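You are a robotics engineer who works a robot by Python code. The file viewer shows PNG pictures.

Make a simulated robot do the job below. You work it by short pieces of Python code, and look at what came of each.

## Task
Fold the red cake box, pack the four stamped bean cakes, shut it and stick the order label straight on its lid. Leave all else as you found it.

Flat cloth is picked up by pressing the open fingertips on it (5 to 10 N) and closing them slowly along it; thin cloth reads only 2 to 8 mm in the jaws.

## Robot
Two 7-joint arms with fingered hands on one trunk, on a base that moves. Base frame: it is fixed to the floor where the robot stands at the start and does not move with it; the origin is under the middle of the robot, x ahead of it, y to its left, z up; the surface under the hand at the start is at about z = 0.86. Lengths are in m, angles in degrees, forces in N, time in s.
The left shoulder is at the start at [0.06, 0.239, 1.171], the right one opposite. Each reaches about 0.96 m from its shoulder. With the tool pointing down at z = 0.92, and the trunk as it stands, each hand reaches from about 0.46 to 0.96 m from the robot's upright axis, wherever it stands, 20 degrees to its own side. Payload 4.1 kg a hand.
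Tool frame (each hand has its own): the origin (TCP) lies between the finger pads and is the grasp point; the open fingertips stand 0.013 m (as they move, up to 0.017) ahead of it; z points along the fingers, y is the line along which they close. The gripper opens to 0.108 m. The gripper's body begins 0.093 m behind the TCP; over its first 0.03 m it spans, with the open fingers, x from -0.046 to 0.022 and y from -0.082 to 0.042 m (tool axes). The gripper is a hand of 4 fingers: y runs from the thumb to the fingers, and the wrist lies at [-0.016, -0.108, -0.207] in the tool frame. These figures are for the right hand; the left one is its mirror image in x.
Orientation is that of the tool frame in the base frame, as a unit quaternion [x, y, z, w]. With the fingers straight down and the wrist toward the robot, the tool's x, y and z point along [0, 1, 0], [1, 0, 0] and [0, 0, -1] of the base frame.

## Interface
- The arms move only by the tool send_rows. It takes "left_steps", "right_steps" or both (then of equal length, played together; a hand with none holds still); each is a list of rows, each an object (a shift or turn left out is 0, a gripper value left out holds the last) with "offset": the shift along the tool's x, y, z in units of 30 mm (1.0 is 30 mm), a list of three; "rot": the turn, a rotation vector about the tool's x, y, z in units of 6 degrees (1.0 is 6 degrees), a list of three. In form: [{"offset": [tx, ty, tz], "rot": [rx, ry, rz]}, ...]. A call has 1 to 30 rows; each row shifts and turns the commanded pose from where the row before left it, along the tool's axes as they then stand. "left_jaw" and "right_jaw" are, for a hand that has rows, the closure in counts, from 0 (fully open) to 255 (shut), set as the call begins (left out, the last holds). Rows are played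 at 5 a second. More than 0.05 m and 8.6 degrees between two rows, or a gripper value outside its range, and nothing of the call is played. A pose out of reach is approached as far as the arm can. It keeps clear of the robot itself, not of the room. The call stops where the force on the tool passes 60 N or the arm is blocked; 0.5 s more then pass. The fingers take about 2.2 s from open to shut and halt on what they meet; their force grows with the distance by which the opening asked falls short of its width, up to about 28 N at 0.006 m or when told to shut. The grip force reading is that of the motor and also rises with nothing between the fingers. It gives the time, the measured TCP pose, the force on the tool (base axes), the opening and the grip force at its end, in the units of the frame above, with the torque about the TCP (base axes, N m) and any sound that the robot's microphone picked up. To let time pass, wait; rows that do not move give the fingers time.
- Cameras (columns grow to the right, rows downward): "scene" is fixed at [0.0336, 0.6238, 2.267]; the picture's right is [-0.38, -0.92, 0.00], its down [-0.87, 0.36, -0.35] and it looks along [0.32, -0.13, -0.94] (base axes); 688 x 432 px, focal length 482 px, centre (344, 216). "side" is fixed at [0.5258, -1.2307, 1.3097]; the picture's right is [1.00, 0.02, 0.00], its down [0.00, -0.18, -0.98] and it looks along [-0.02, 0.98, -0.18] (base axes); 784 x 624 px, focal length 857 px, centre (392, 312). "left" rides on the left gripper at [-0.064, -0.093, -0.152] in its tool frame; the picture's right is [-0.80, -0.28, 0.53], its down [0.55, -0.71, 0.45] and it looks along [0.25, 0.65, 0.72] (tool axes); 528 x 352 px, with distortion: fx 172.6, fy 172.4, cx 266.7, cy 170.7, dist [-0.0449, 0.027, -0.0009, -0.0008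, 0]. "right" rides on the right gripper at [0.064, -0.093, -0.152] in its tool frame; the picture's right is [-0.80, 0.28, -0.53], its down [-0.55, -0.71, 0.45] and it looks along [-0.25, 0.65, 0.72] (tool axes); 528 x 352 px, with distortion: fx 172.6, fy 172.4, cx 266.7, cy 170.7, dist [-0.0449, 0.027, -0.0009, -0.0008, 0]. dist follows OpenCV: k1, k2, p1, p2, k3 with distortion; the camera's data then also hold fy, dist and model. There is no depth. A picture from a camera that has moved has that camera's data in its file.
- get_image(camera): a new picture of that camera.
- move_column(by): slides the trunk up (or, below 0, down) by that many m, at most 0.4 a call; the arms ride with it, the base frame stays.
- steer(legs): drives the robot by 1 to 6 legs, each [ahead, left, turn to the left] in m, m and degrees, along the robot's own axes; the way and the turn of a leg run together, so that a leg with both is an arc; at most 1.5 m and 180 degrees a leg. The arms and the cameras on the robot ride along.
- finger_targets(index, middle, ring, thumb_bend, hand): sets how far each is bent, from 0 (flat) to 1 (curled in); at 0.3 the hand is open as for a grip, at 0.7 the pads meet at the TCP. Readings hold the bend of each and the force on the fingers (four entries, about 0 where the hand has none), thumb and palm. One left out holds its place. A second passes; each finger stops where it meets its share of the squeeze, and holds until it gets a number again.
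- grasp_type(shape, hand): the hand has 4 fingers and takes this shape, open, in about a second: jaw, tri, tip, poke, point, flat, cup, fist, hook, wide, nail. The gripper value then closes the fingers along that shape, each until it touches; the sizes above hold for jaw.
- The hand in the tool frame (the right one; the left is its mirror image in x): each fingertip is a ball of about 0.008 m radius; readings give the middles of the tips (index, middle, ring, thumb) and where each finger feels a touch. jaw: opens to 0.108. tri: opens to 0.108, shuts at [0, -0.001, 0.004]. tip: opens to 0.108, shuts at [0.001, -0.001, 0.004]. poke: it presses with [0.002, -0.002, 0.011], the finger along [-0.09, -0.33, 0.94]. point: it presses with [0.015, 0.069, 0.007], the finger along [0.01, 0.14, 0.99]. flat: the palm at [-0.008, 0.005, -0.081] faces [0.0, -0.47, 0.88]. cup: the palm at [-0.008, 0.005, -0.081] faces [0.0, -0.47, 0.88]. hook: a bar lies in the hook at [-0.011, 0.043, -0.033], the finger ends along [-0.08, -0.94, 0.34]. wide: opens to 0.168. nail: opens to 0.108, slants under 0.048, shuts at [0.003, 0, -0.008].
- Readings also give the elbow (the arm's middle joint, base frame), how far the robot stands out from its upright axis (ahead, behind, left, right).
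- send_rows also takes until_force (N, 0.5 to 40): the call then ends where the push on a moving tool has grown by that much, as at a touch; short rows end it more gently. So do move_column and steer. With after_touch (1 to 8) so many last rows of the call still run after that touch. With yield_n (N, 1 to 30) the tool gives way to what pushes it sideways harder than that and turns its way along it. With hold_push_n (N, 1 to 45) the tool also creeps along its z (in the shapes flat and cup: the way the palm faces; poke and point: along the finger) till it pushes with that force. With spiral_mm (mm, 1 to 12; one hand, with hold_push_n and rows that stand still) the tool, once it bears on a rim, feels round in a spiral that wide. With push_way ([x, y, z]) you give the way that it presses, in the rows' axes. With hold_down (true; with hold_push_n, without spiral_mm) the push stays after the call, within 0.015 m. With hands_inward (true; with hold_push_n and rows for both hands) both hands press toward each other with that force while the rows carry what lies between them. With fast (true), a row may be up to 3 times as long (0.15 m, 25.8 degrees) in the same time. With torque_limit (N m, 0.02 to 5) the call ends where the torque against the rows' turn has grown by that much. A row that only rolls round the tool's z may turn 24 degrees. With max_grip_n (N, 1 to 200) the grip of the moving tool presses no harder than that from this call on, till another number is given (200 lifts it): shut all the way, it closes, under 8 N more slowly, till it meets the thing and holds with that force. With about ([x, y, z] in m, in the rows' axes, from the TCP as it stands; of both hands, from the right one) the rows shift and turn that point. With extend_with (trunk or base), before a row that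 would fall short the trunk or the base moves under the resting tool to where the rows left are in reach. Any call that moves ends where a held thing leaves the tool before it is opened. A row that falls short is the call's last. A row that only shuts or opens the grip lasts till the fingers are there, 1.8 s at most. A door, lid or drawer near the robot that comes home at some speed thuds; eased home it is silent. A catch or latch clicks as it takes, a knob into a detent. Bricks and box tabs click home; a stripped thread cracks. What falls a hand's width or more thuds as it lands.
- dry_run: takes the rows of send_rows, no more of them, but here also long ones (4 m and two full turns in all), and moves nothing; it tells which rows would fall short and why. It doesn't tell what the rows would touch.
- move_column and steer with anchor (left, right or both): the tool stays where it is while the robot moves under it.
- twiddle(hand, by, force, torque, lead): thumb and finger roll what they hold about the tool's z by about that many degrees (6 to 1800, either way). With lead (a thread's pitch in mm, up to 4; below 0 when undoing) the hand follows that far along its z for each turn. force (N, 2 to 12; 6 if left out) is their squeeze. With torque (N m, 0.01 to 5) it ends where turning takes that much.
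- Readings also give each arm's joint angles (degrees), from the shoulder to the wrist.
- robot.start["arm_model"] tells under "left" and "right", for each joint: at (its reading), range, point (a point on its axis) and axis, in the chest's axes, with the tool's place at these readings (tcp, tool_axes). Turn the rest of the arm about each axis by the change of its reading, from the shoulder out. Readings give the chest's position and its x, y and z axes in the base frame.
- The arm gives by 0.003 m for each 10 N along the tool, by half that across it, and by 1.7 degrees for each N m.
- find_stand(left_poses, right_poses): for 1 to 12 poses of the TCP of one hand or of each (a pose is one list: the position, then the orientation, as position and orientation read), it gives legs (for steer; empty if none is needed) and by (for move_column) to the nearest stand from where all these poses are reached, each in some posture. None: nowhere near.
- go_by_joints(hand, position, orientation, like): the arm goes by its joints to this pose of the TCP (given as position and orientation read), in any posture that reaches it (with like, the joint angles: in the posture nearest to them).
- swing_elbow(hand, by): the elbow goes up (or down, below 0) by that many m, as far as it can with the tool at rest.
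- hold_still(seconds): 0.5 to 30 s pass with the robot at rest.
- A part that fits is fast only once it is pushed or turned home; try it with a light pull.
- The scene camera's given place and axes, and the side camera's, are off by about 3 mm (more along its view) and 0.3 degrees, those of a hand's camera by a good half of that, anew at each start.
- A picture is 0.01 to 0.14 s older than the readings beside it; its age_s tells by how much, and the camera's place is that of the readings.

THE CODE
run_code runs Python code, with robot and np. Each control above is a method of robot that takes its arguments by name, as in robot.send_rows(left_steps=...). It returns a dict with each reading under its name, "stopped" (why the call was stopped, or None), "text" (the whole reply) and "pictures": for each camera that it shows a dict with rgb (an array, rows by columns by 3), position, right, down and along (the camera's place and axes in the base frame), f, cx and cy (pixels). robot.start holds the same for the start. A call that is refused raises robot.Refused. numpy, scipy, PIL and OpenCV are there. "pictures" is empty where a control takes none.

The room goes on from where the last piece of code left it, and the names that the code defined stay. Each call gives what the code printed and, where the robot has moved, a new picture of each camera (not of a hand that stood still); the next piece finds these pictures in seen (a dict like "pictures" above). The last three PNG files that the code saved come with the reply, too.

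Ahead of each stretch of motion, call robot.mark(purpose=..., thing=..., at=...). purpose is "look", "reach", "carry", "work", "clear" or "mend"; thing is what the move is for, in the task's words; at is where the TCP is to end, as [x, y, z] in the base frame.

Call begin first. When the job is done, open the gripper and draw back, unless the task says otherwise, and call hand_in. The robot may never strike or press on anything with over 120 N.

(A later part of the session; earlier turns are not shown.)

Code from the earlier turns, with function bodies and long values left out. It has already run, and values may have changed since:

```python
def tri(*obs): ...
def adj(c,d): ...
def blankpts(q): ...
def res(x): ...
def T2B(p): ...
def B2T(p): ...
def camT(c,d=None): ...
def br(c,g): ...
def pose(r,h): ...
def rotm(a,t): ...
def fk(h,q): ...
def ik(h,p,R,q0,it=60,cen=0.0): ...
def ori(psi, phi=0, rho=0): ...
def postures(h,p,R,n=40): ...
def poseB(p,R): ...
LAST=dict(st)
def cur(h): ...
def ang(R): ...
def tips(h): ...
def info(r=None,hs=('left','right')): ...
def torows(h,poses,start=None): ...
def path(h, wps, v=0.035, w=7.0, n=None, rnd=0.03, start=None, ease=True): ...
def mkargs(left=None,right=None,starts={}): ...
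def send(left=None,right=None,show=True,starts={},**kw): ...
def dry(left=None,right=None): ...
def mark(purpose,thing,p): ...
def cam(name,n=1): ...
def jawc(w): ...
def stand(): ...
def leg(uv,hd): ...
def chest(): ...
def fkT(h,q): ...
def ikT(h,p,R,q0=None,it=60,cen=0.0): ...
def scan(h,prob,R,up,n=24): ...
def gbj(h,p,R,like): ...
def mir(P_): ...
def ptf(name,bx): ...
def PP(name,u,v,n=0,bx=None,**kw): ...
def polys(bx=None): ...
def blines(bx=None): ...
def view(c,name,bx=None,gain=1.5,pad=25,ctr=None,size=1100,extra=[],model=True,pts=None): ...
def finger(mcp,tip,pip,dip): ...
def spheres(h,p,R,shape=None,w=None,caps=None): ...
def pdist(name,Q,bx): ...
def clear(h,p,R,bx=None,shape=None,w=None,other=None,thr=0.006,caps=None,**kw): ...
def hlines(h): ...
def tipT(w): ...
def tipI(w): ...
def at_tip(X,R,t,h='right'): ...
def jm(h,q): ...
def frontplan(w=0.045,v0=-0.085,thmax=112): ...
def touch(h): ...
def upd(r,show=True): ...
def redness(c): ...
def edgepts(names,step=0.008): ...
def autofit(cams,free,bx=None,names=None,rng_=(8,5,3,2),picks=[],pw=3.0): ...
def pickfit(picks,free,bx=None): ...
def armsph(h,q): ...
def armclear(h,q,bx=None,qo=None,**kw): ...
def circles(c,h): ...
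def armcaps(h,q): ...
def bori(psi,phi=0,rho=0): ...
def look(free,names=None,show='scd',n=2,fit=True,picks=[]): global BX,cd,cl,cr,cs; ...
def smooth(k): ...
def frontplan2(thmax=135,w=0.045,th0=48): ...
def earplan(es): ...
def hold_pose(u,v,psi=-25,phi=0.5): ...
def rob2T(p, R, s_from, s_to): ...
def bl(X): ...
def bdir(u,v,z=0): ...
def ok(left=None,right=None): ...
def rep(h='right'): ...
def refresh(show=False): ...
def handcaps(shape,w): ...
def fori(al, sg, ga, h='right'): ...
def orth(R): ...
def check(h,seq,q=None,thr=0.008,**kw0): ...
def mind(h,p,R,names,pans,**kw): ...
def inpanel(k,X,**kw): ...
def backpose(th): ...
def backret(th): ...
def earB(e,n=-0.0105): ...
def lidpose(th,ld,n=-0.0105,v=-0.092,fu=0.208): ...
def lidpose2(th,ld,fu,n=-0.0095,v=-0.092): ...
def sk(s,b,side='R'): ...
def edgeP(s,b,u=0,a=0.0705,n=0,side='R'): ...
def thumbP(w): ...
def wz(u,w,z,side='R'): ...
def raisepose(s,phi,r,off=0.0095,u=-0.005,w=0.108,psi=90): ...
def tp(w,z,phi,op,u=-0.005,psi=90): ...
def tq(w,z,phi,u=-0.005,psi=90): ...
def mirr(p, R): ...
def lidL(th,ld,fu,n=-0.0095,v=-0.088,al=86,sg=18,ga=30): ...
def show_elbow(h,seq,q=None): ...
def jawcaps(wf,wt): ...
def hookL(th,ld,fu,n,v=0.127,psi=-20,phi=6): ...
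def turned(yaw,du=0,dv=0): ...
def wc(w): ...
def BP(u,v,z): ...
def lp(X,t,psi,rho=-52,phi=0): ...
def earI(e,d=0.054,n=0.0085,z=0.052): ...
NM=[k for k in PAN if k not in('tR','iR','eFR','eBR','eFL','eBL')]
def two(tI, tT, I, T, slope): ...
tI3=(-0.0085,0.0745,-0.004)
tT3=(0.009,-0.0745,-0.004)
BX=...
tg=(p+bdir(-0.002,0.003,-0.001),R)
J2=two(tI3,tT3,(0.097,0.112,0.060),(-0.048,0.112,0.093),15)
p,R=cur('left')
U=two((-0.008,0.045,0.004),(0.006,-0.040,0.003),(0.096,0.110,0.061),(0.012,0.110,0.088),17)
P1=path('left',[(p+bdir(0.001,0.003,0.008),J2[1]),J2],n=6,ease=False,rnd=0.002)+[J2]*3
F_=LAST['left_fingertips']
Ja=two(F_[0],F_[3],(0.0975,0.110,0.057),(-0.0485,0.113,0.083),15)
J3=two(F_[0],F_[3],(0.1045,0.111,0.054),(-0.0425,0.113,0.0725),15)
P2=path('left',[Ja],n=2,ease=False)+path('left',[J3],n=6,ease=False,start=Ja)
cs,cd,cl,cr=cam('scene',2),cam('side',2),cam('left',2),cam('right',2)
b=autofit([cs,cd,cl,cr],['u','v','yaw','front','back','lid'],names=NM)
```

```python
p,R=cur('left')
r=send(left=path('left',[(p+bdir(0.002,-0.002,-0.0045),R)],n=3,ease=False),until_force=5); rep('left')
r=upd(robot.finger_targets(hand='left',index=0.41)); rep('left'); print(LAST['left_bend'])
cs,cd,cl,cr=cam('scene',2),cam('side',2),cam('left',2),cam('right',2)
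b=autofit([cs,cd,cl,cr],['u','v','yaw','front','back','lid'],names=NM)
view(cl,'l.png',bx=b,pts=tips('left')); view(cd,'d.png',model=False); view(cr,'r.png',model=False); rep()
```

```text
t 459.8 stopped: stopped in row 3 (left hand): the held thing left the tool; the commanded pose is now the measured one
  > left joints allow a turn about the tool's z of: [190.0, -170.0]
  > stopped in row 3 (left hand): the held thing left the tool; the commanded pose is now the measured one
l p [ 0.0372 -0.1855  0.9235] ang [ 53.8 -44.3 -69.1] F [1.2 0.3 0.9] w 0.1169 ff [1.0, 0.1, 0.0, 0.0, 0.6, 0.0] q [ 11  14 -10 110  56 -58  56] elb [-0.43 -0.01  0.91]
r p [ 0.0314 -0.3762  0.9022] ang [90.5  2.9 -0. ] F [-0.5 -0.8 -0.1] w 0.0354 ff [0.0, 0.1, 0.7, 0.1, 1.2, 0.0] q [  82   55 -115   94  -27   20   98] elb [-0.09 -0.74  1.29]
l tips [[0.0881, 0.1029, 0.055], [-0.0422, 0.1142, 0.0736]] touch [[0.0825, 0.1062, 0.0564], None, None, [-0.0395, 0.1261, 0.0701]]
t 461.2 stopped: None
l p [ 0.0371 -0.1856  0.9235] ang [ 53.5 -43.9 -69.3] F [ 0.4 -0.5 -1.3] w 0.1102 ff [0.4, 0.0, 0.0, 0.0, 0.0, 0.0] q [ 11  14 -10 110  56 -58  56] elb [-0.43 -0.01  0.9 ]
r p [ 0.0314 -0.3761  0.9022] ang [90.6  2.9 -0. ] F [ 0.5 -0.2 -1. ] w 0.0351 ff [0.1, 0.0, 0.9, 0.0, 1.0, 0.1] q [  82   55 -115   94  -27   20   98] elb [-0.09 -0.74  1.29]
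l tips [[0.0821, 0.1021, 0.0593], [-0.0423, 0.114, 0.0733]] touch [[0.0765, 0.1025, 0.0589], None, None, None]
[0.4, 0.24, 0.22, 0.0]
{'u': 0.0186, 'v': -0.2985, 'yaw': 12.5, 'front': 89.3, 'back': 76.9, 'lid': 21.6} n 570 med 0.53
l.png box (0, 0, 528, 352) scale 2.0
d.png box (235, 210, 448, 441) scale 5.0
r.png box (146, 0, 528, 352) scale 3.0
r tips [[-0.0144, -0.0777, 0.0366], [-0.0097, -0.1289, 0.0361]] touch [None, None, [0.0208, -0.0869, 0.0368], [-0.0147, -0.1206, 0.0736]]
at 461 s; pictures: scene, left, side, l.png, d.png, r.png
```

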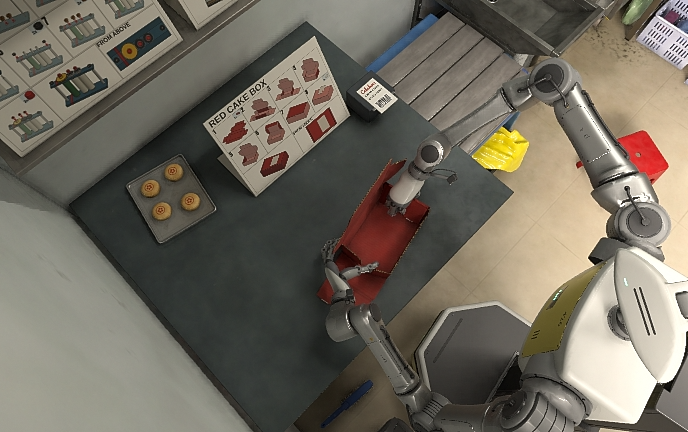

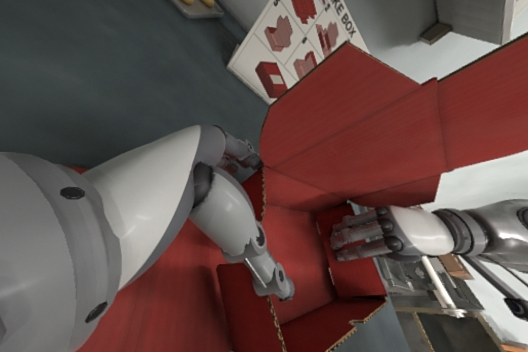

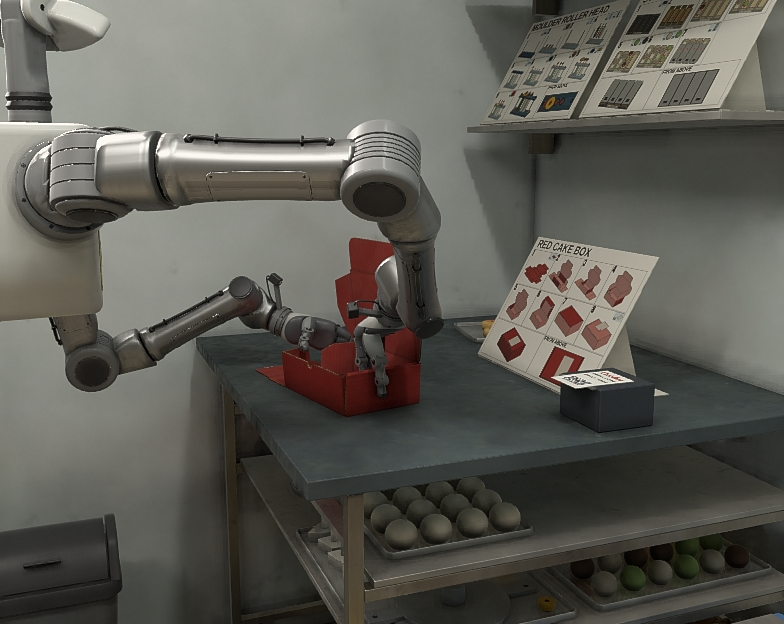

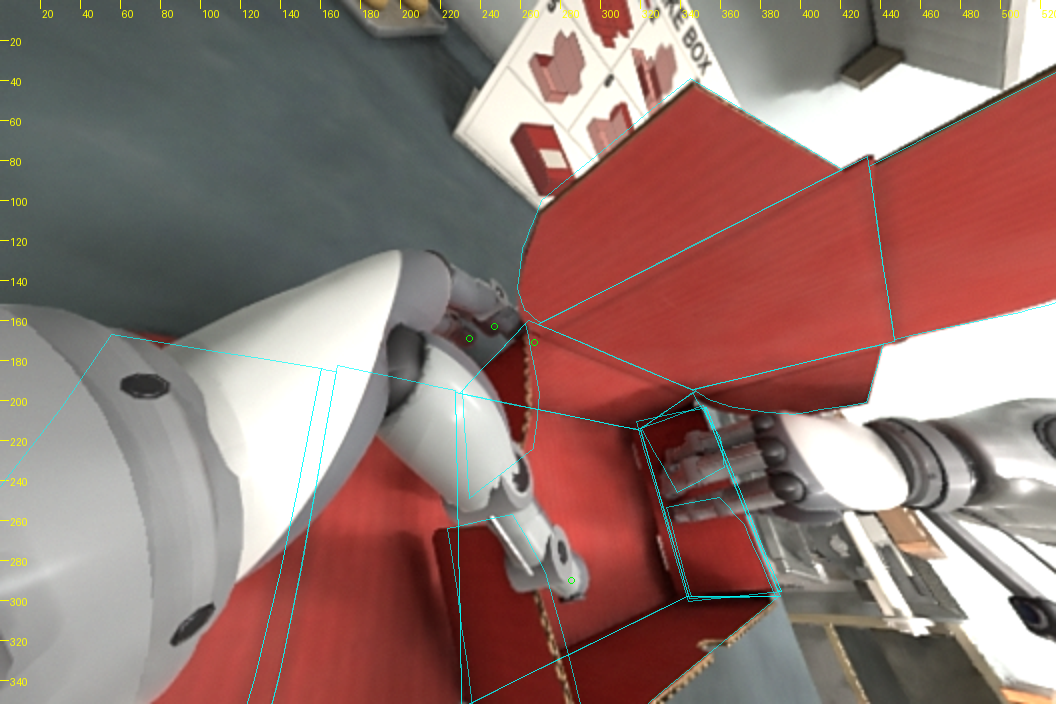

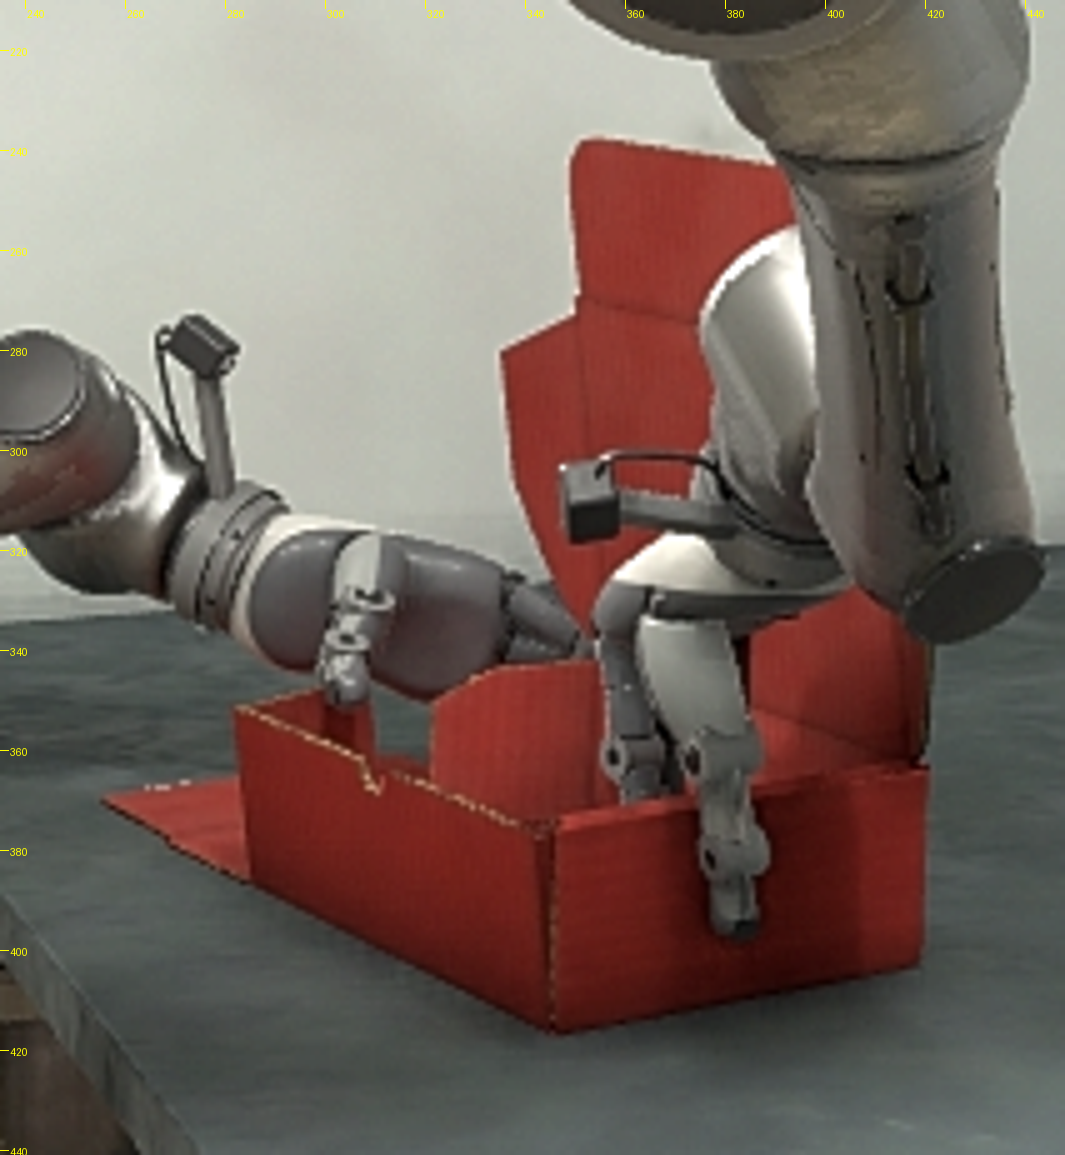

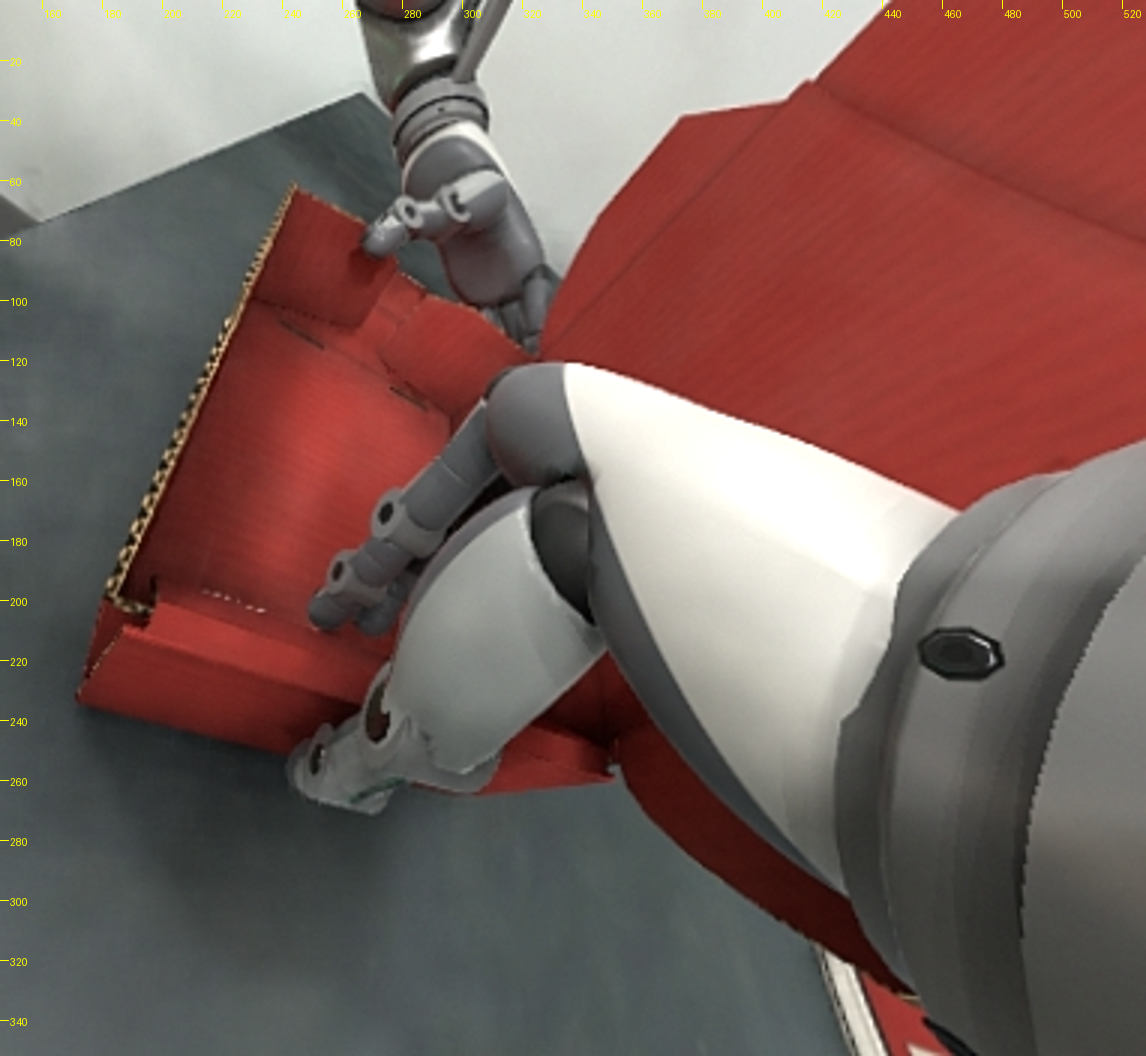

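```python
BX.update(u=0.0205,v=-0.2980,yaw=12.5,front=84,back=84,lid=13.5,eFL=74)
print(bl(tips('left')).round(4))
r=upd(robot.finger_targets(hand='left',index=0.22),False); print(bl(tips('left')).round(4),LAST['left_bend'])
p,R=cur('left'); th=bl(tips('left'))[3]
Wp=[(p+bdir(-0.5*(th[0]+0.050),0.117-th[1],0.003),R),(p+bdir(-(th[0]+0.050),0.116-th[1],0.002),R)]
P1=path('left',Wp,n=3,ease=False)
dn=(p+bdir(-(th[0]+0.048),0.115-th[1],0.0635-th[2]),R)
mark('mend','front and back walls of the cake box',dn[0])
r=send(left=P1,show=False); rep('left')
r=send(left=path('left',[dn],n=7,ease=False),until_force=8); rep('left')
cs,cd,cl,cr=cam('scene',2),cam('side',2),cam('left',2),cam('right',2)
b=autofit([cs,cd,cl,cr],['u','v','yaw','front','back','lid'],names=NM)
view(cl,'l.png',bx=b,pts=tips('left')); view(cd,'d.png',model=False); view(cr,'r.png',model=False); print(bl(tips('left')).round(4))
```

```text
[[ 0.0892  0.0983  0.0593]
 [ 0.1101  0.1102  0.0358]
 [ 0.107   0.1193  0.0193]
 [-0.0347  0.1148  0.0733]]
[[ 0.105   0.1016  0.0543]
 [ 0.11    0.1103  0.0358]
 [ 0.1069  0.1194  0.0193]
 [-0.0348  0.1148  0.0733]] [0.29, 0.24, 0.22, 0.0]
l tips [[0.0976, 0.1056, 0.0565], [-0.0495, 0.1166, 0.076]] touch []
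t 465.4 stopped: stopped in row 7 (left hand): the force on the tool changed by as much as was asked; the commanded pose now lies on the row's line, as far along as the tool got
  > left joints allow a turn about the tool's z of: [200.0, -130.0]
  > stopped in row 7 (left hand): the force on the tool changed by as much as was asked; the commanded pose now lies on the row's line, as far along as the tool got
l p [ 0.0226 -0.1875  0.9194] ang [ 54.4 -45.2 -68.9] F [ 0.4 -0.1  2.4] w 0.1329 ff [0.0, 0.0, 0.1, 0.1, 2.8, 0.0] q [  9  14 -10 112  56 -58  56] elb [-0.44 -0.01  0.9 ]
r p [ 0.0314 -0.3762  0.9022] ang [90.6  2.9 -0. ] F [ 0.2 -0.2 -0.7] w 0.0351 ff [0.0, 0.1, 0.7, 0.0, 0.9, 0.1] q [  82   55 -115   94  -27   20   98] elb [-0.09 -0.74  1.29]
l tips [[0.0977, 0.1049, 0.049], [-0.0492, 0.1164, 0.07]] touch [None, None, None, [-0.0412, 0.1367, 0.0682]]
{'u': 0.0177, 'v': -0.2985, 'yaw': 12.6, 'front': 93.8, 'back': 77.4, 'lid': 20.4} n 585 med 0.6
l.png box (0, 0, 528, 352) scale 2.0
d.png box (230, 211, 446, 441) scale 5.0
r.png box (146, 0, 528, 352) scale 3.0
[[ 0.0977  0.1049  0.049 ]
 [ 0.0952  0.1114  0.031 ]
 [ 0.0919  0.1205  0.0145]
 [-0.0492  0.1164  0.07  ]]
at 465 s; pictures: scene, left, side, l.png, d.png, r.png
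```

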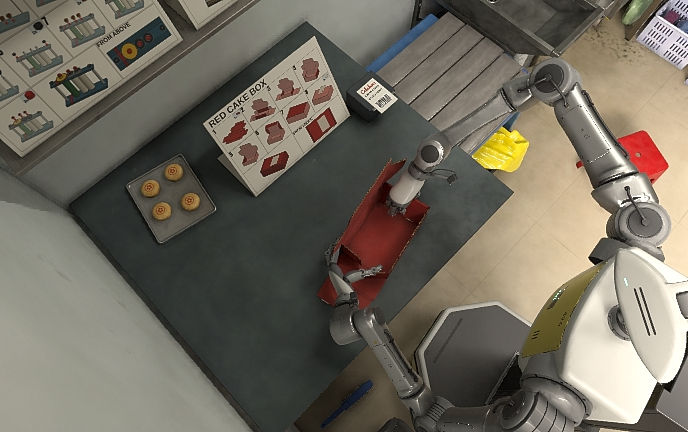

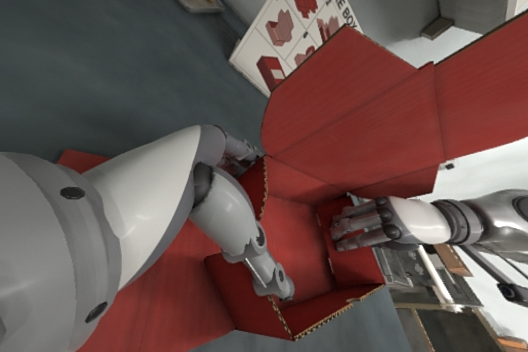

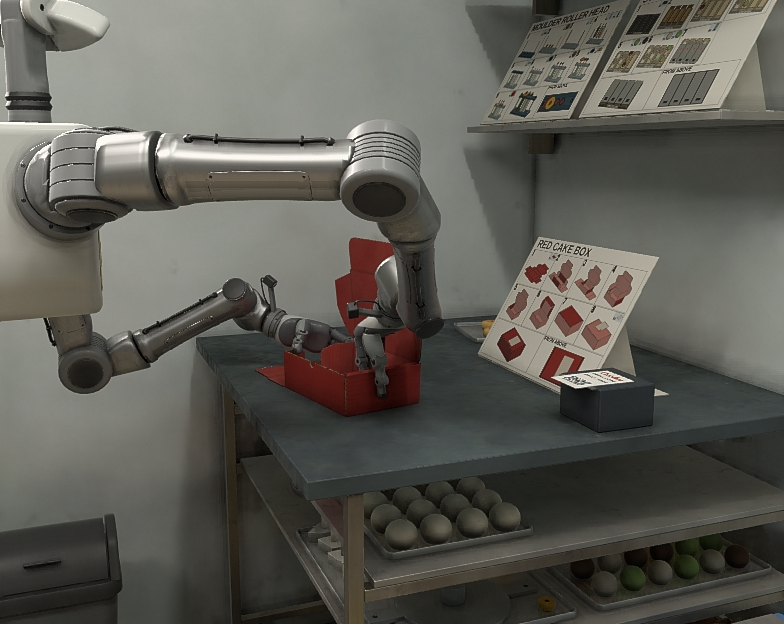

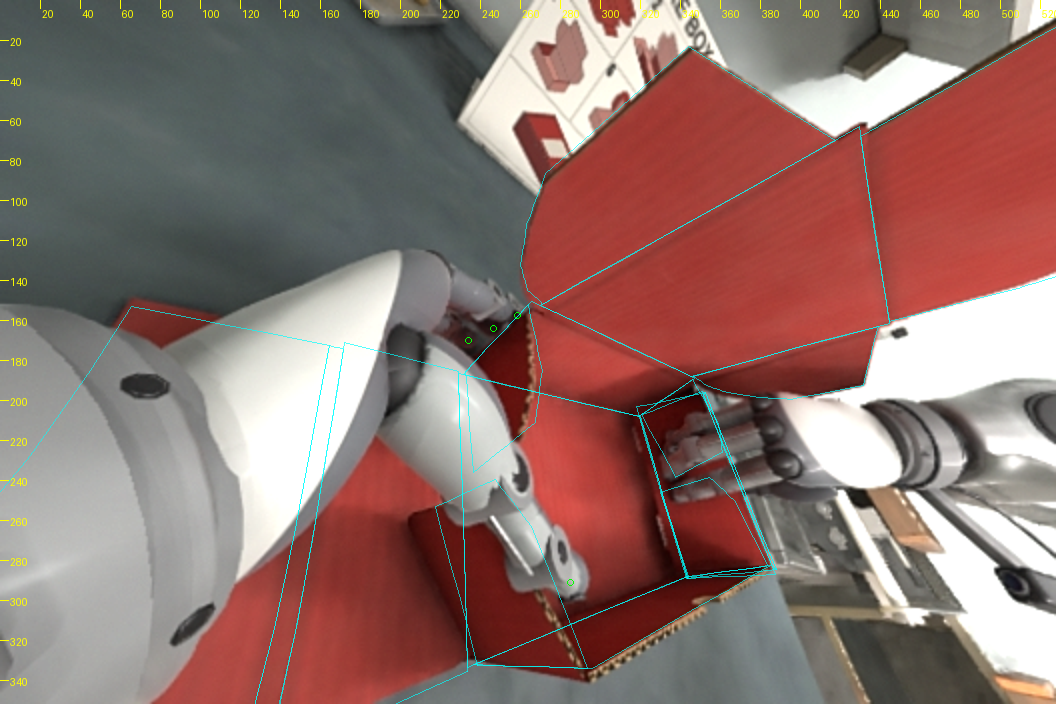

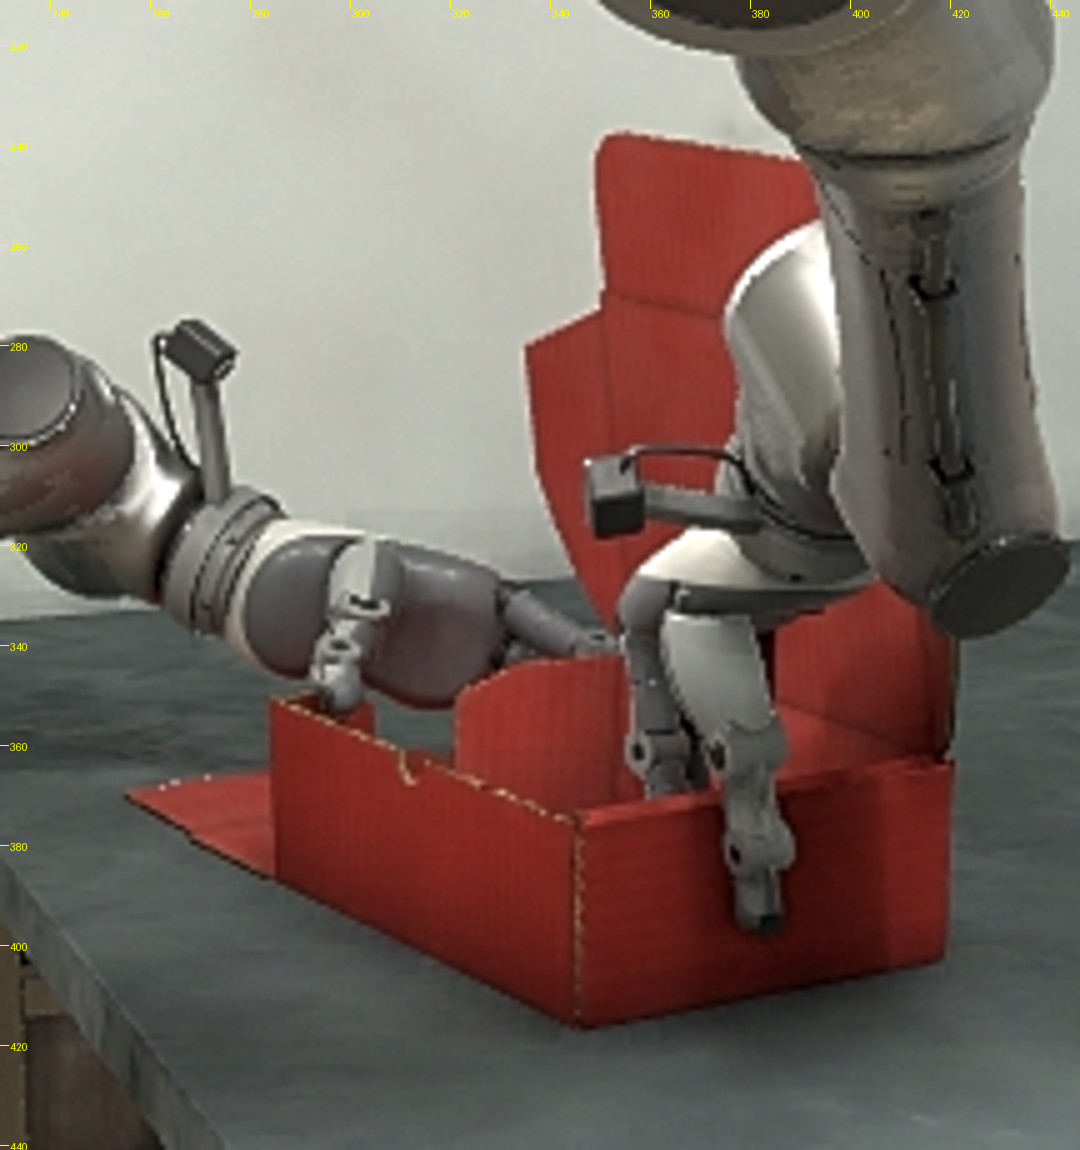

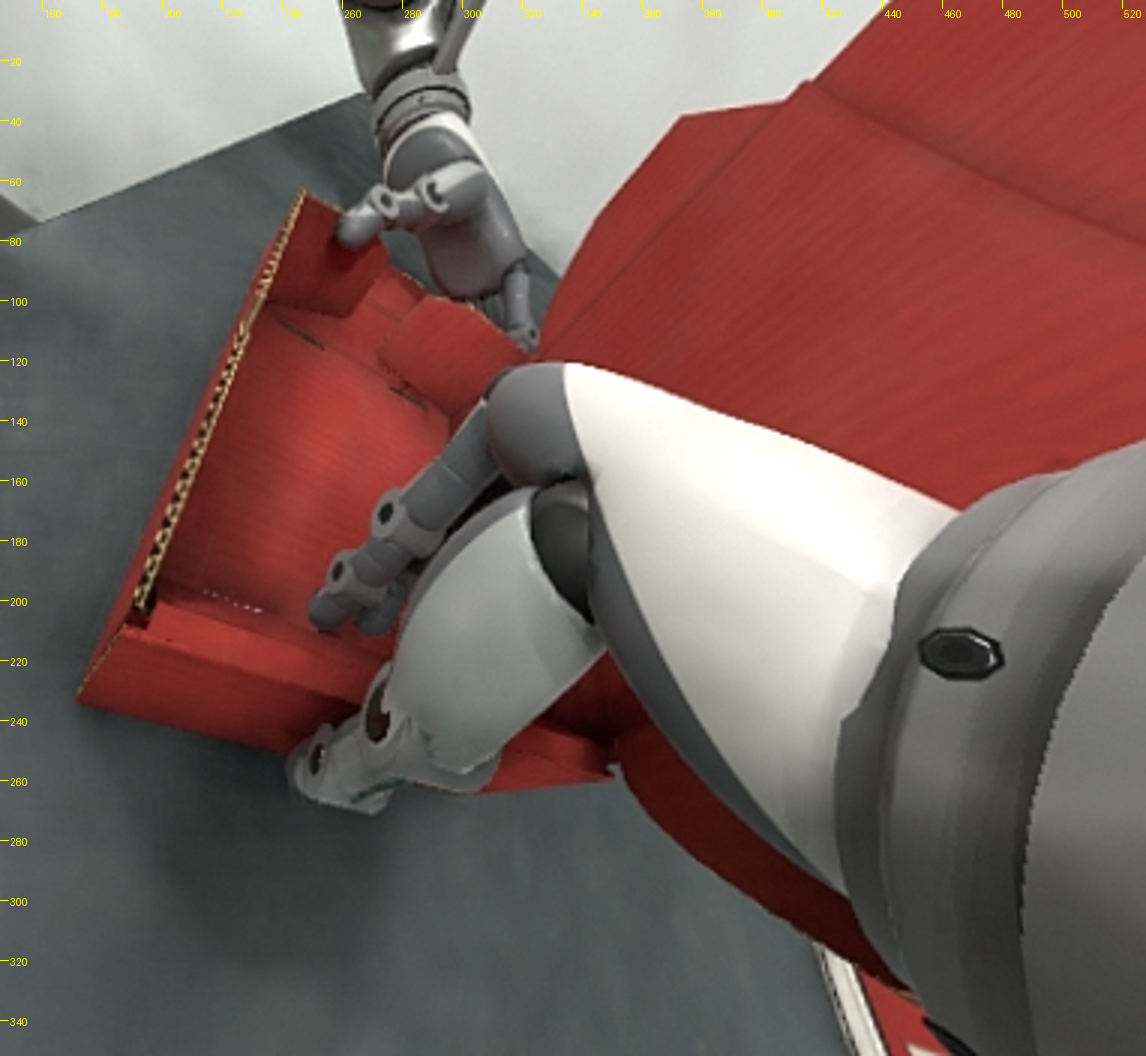

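```python
p,R=cur('left')
r=send(left=[(p+bdir(0,0.001,-0.0012),R),(p+bdir(0,0.002,-0.0024),R)]); rep('left')
r=upd(robot.finger_targets(hand='left',index=0.35)); rep('left'); print(LAST['left_bend'])
cs,cd,cl,cr=cam('scene',2),cam('side',2),cam('left',2),cam('right',2)
refresh(True); rep('left'); print(LAST['left_bend'])
view(cl,'l.png',model=False,pts=tips('left')); view(cd,'d.png',model=False); view(cr,'r.png',model=False)
```

```text
t 465.9 stopped: None
  > left joints allow a turn about the tool's z of: [200.0, -130.0]
l p [ 0.023  -0.1857  0.9187] ang [ 54.4 -45.2 -68.9] F [2.  0.1 5. ] w 0.1333 ff [0.0, 0.0, 0.0, 0.0, 5.2, 0.1] q [  9  14 -10 111  56 -58  56] elb [-0.45 -0.01  0.9 ]
r p [ 0.0313 -0.3762  0.9023] ang [90.6  2.9 -0. ] F [ 1.5 -0.3  0. ] w 0.0351 ff [0.1, 0.0, 0.7, 0.0, 1.1, 0.0] q [  82   55 -115   94  -27   20   98] elb [-0.09 -0.74  1.29]
l tips [[0.0985, 0.1066, 0.0483], [-0.0484, 0.118, 0.0693]] touch [None, None, None, [-0.0439, 0.1358, 0.0678]]
t 467.1 stopped: None
l p [ 0.0229 -0.1846  0.9177] ang [ 54.7 -45.2 -68.8] F [1.4 0.2 5.6] w 0.128 ff [0.0, 0.0, 0.0, 0.1, 4.9, 0.1] q [  9  15 -10 111  56 -58  56] elb [-0.45 -0.01  0.9 ]
r p [ 0.0314 -0.3762  0.9023] ang [90.5  2.9 -0.1] F [-1.2  0.4  0.2] w 0.0351 ff [0.0, 0.0, 0.7, 0.0, 1.0, 0.0] q [  82   55 -115   94  -27   20   98] elb [-0.09 -0.74  1.29]
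l tips [[0.0923, 0.1046, 0.0471], [-0.0482, 0.119, 0.0684]] touch [None, None, None, [-0.0448, 0.1394, 0.068]]
[0.26, 0.24, 0.22, 0.0]
t 467.7 stopped: None
l p [ 0.0227 -0.1847  0.9177] ang [ 54.3 -45.  -68.7] F [1.3 1.6 4.5] w 0.1299 ff [0.0, 0.0, 0.0, 0.1, 4.7, 0.0] q [  9  15 -10 111  56 -58  56] elb [-0.45 -0.01  0.9 ]
r p [ 0.0313 -0.3762  0.9023] ang [90.5  2.9 -0.1] F [ 0.4 -0.1  0.1] w 0.0351 ff [0.1, 0.0, 0.8, 0.0, 1.0, 0.0] q [  82   55 -115   94  -27   20   98] elb [-0.09 -0.74  1.29]
l tips [[0.0956, 0.1051, 0.0472], [-0.0484, 0.119, 0.0684]] touch [None, None, None, [-0.0447, 0.1398, 0.0681]]
[0.25, 0.24, 0.22, 0.0]
l.png box (0, 0, 528, 352) scale 2.0
d.png box (230, 211, 446, 441) scale 5.0
r.png box (146, 0, 528, 352) scale 3.0
at 468 s; pictures: scene, left, side, l.png, d.png, r.png
```

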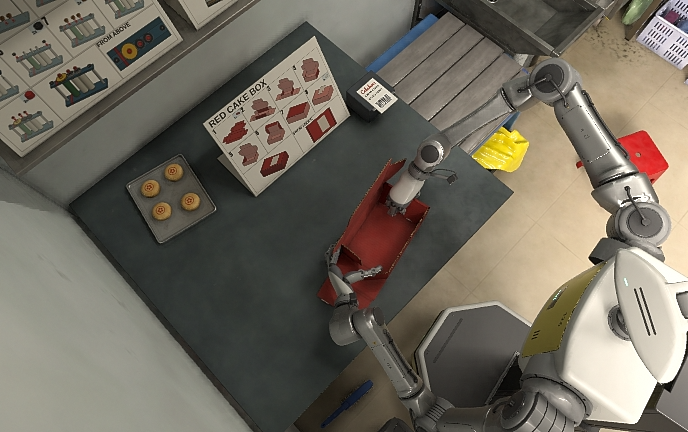

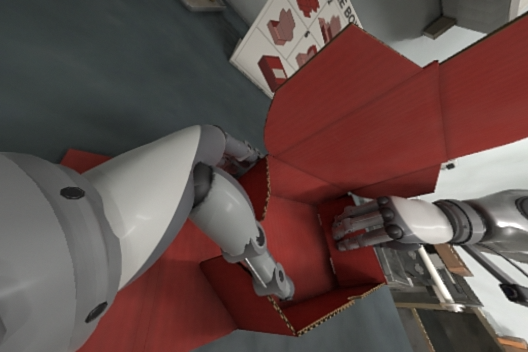

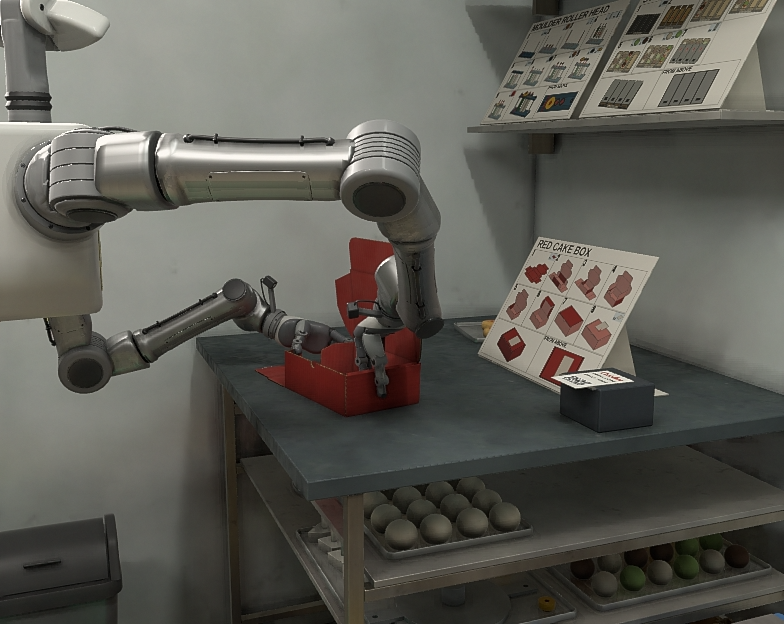

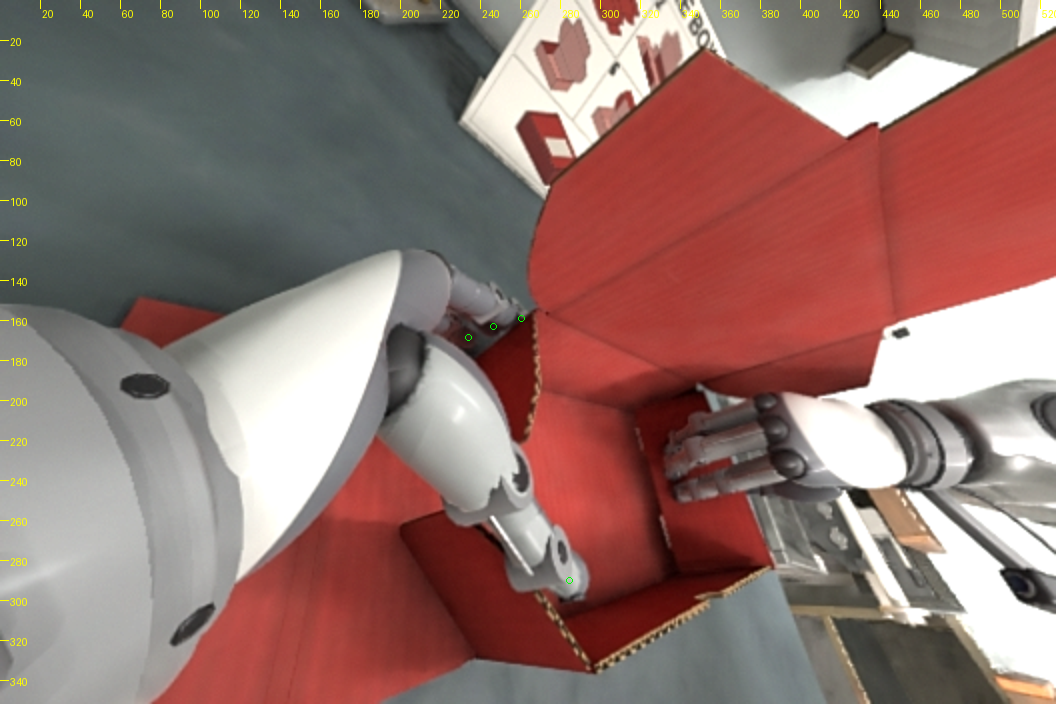

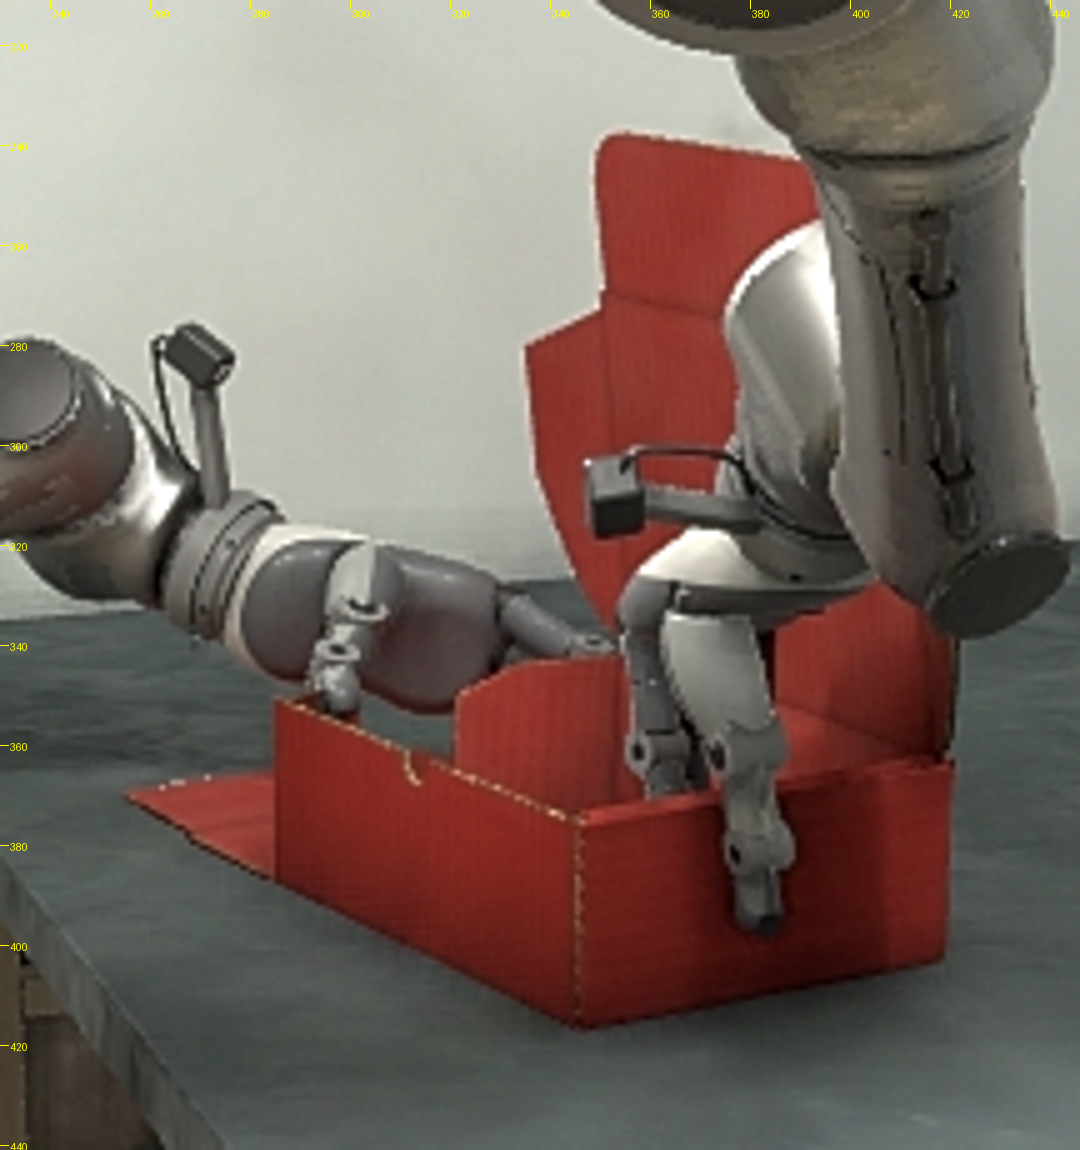

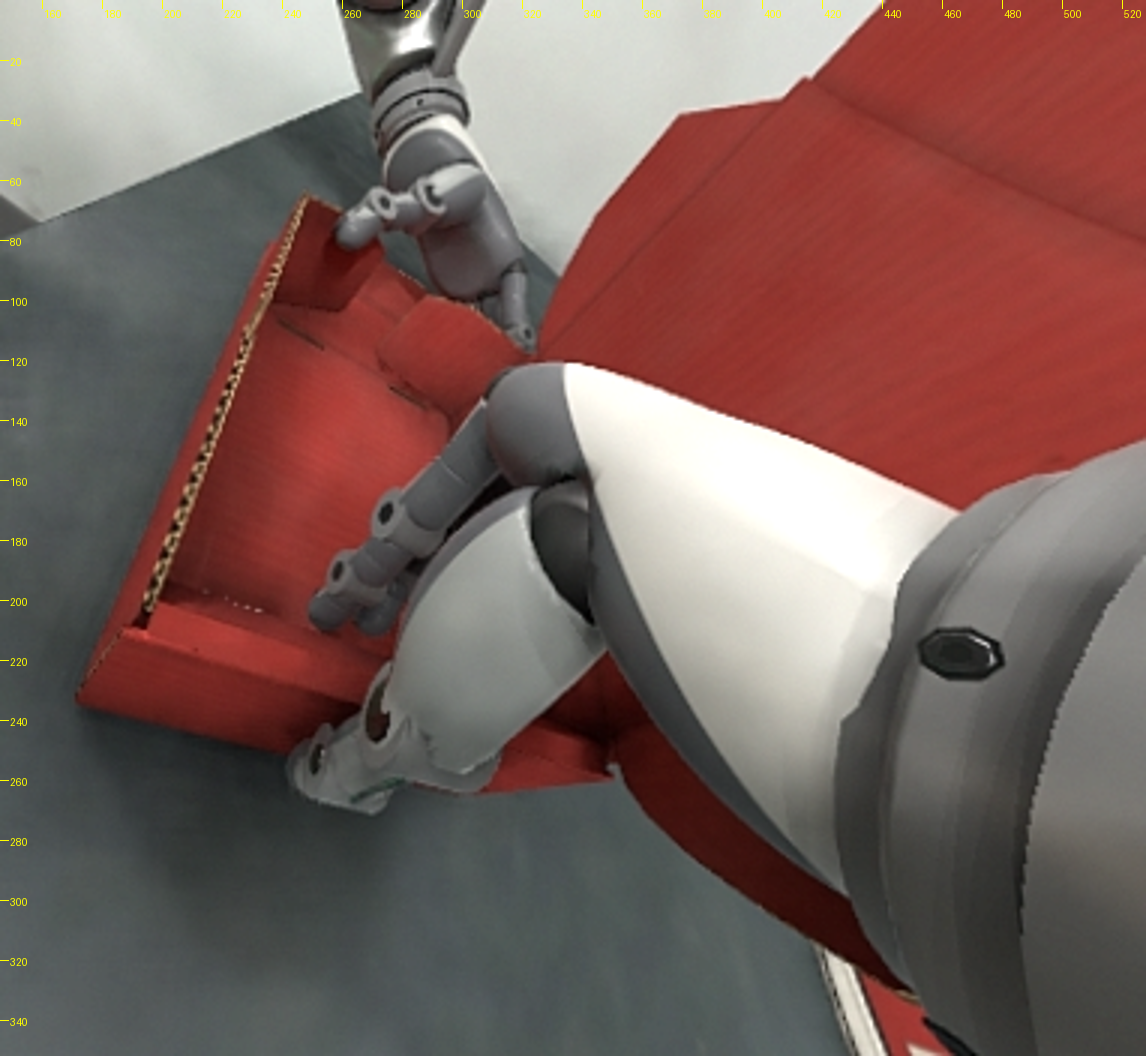

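```python
r=send(left=[cur('left')],right=[cur('right')],max_grip_n=20,show=False)
r=upd(robot.finger_targets(hand='left',index=0.36)); rep('left'); print(LAST['left_bend'])
cs,cd,cl,cr=cam('scene',2),cam('side',2),cam('left',2),cam('right',2)
refresh(True); rep('left'); print(LAST['left_bend']); rep()
view(cd,'d.png',model=False); view(cr,'r.png',model=False)
```

```text
t 468.9 stopped: None
l p [ 0.0229 -0.1846  0.9176] ang [ 54.3 -44.9 -69. ] F [2.  0.8 4.5] w 0.1288 ff [0.8, 0.1, 0.1, 0.0, 4.5, 0.1] q [  9  15 -10 111  56 -58  56] elb [-0.45 -0.01  0.9 ]
r p [ 0.0313 -0.3762  0.9022] ang [90.5  2.9 -0.1] F [0.2 0.9 0.6] w 0.0351 ff [0.0, 0.0, 0.8, 0.0, 1.0, 0.0] q [  82   55 -115   94  -27   20   98] elb [-0.09 -0.74  1.29]
l tips [[0.095, 0.1059, 0.0479], [-0.0483, 0.119, 0.068]] touch [[0.0812, 0.1174, 0.0546], None, None, [-0.0409, 0.1414, 0.0671]]
[0.26, 0.24, 0.22, 0.0]
t 469.4 stopped: None
l p [ 0.0228 -0.1847  0.9177] ang [ 54.3 -44.9 -69. ] F [0.8 1.  4.1] w 0.1292 ff [0.6, 0.0, 0.0, 0.0, 4.5, 0.0] q [  9  15 -10 111  56 -58  56] elb [-0.45 -0.01  0.9 ]
r p [ 0.0314 -0.3762  0.9023] ang [90.5  2.9 -0.1] F [ 0.6 -0.4  0. ] w 0.0351 ff [0.0, 0.0, 0.8, 0.0, 1.0, 0.0] q [  82   55 -115   94  -27   20   98] elb [-0.09 -0.74  1.29]
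l tips [[0.0952, 0.1056, 0.0464], [-0.0483, 0.1189, 0.0681]] touch [[0.0816, 0.1171, 0.055], None, None, [-0.0445, 0.1393, 0.0679]]
[0.25, 0.24, 0.22, 0.0]
r tips [[-0.0139, -0.0779, 0.0366], [-0.0111, -0.1293, 0.0363]] touch [None, None, [0.021, -0.0887, 0.037], [-0.0156, -0.1215, 0.0737]]
d.png box (230, 211, 446, 441) scale 5.0
r.png box (146, 0, 528, 352) scale 3.0
at 469 s; pictures: scene, side, d.png, r.png
```

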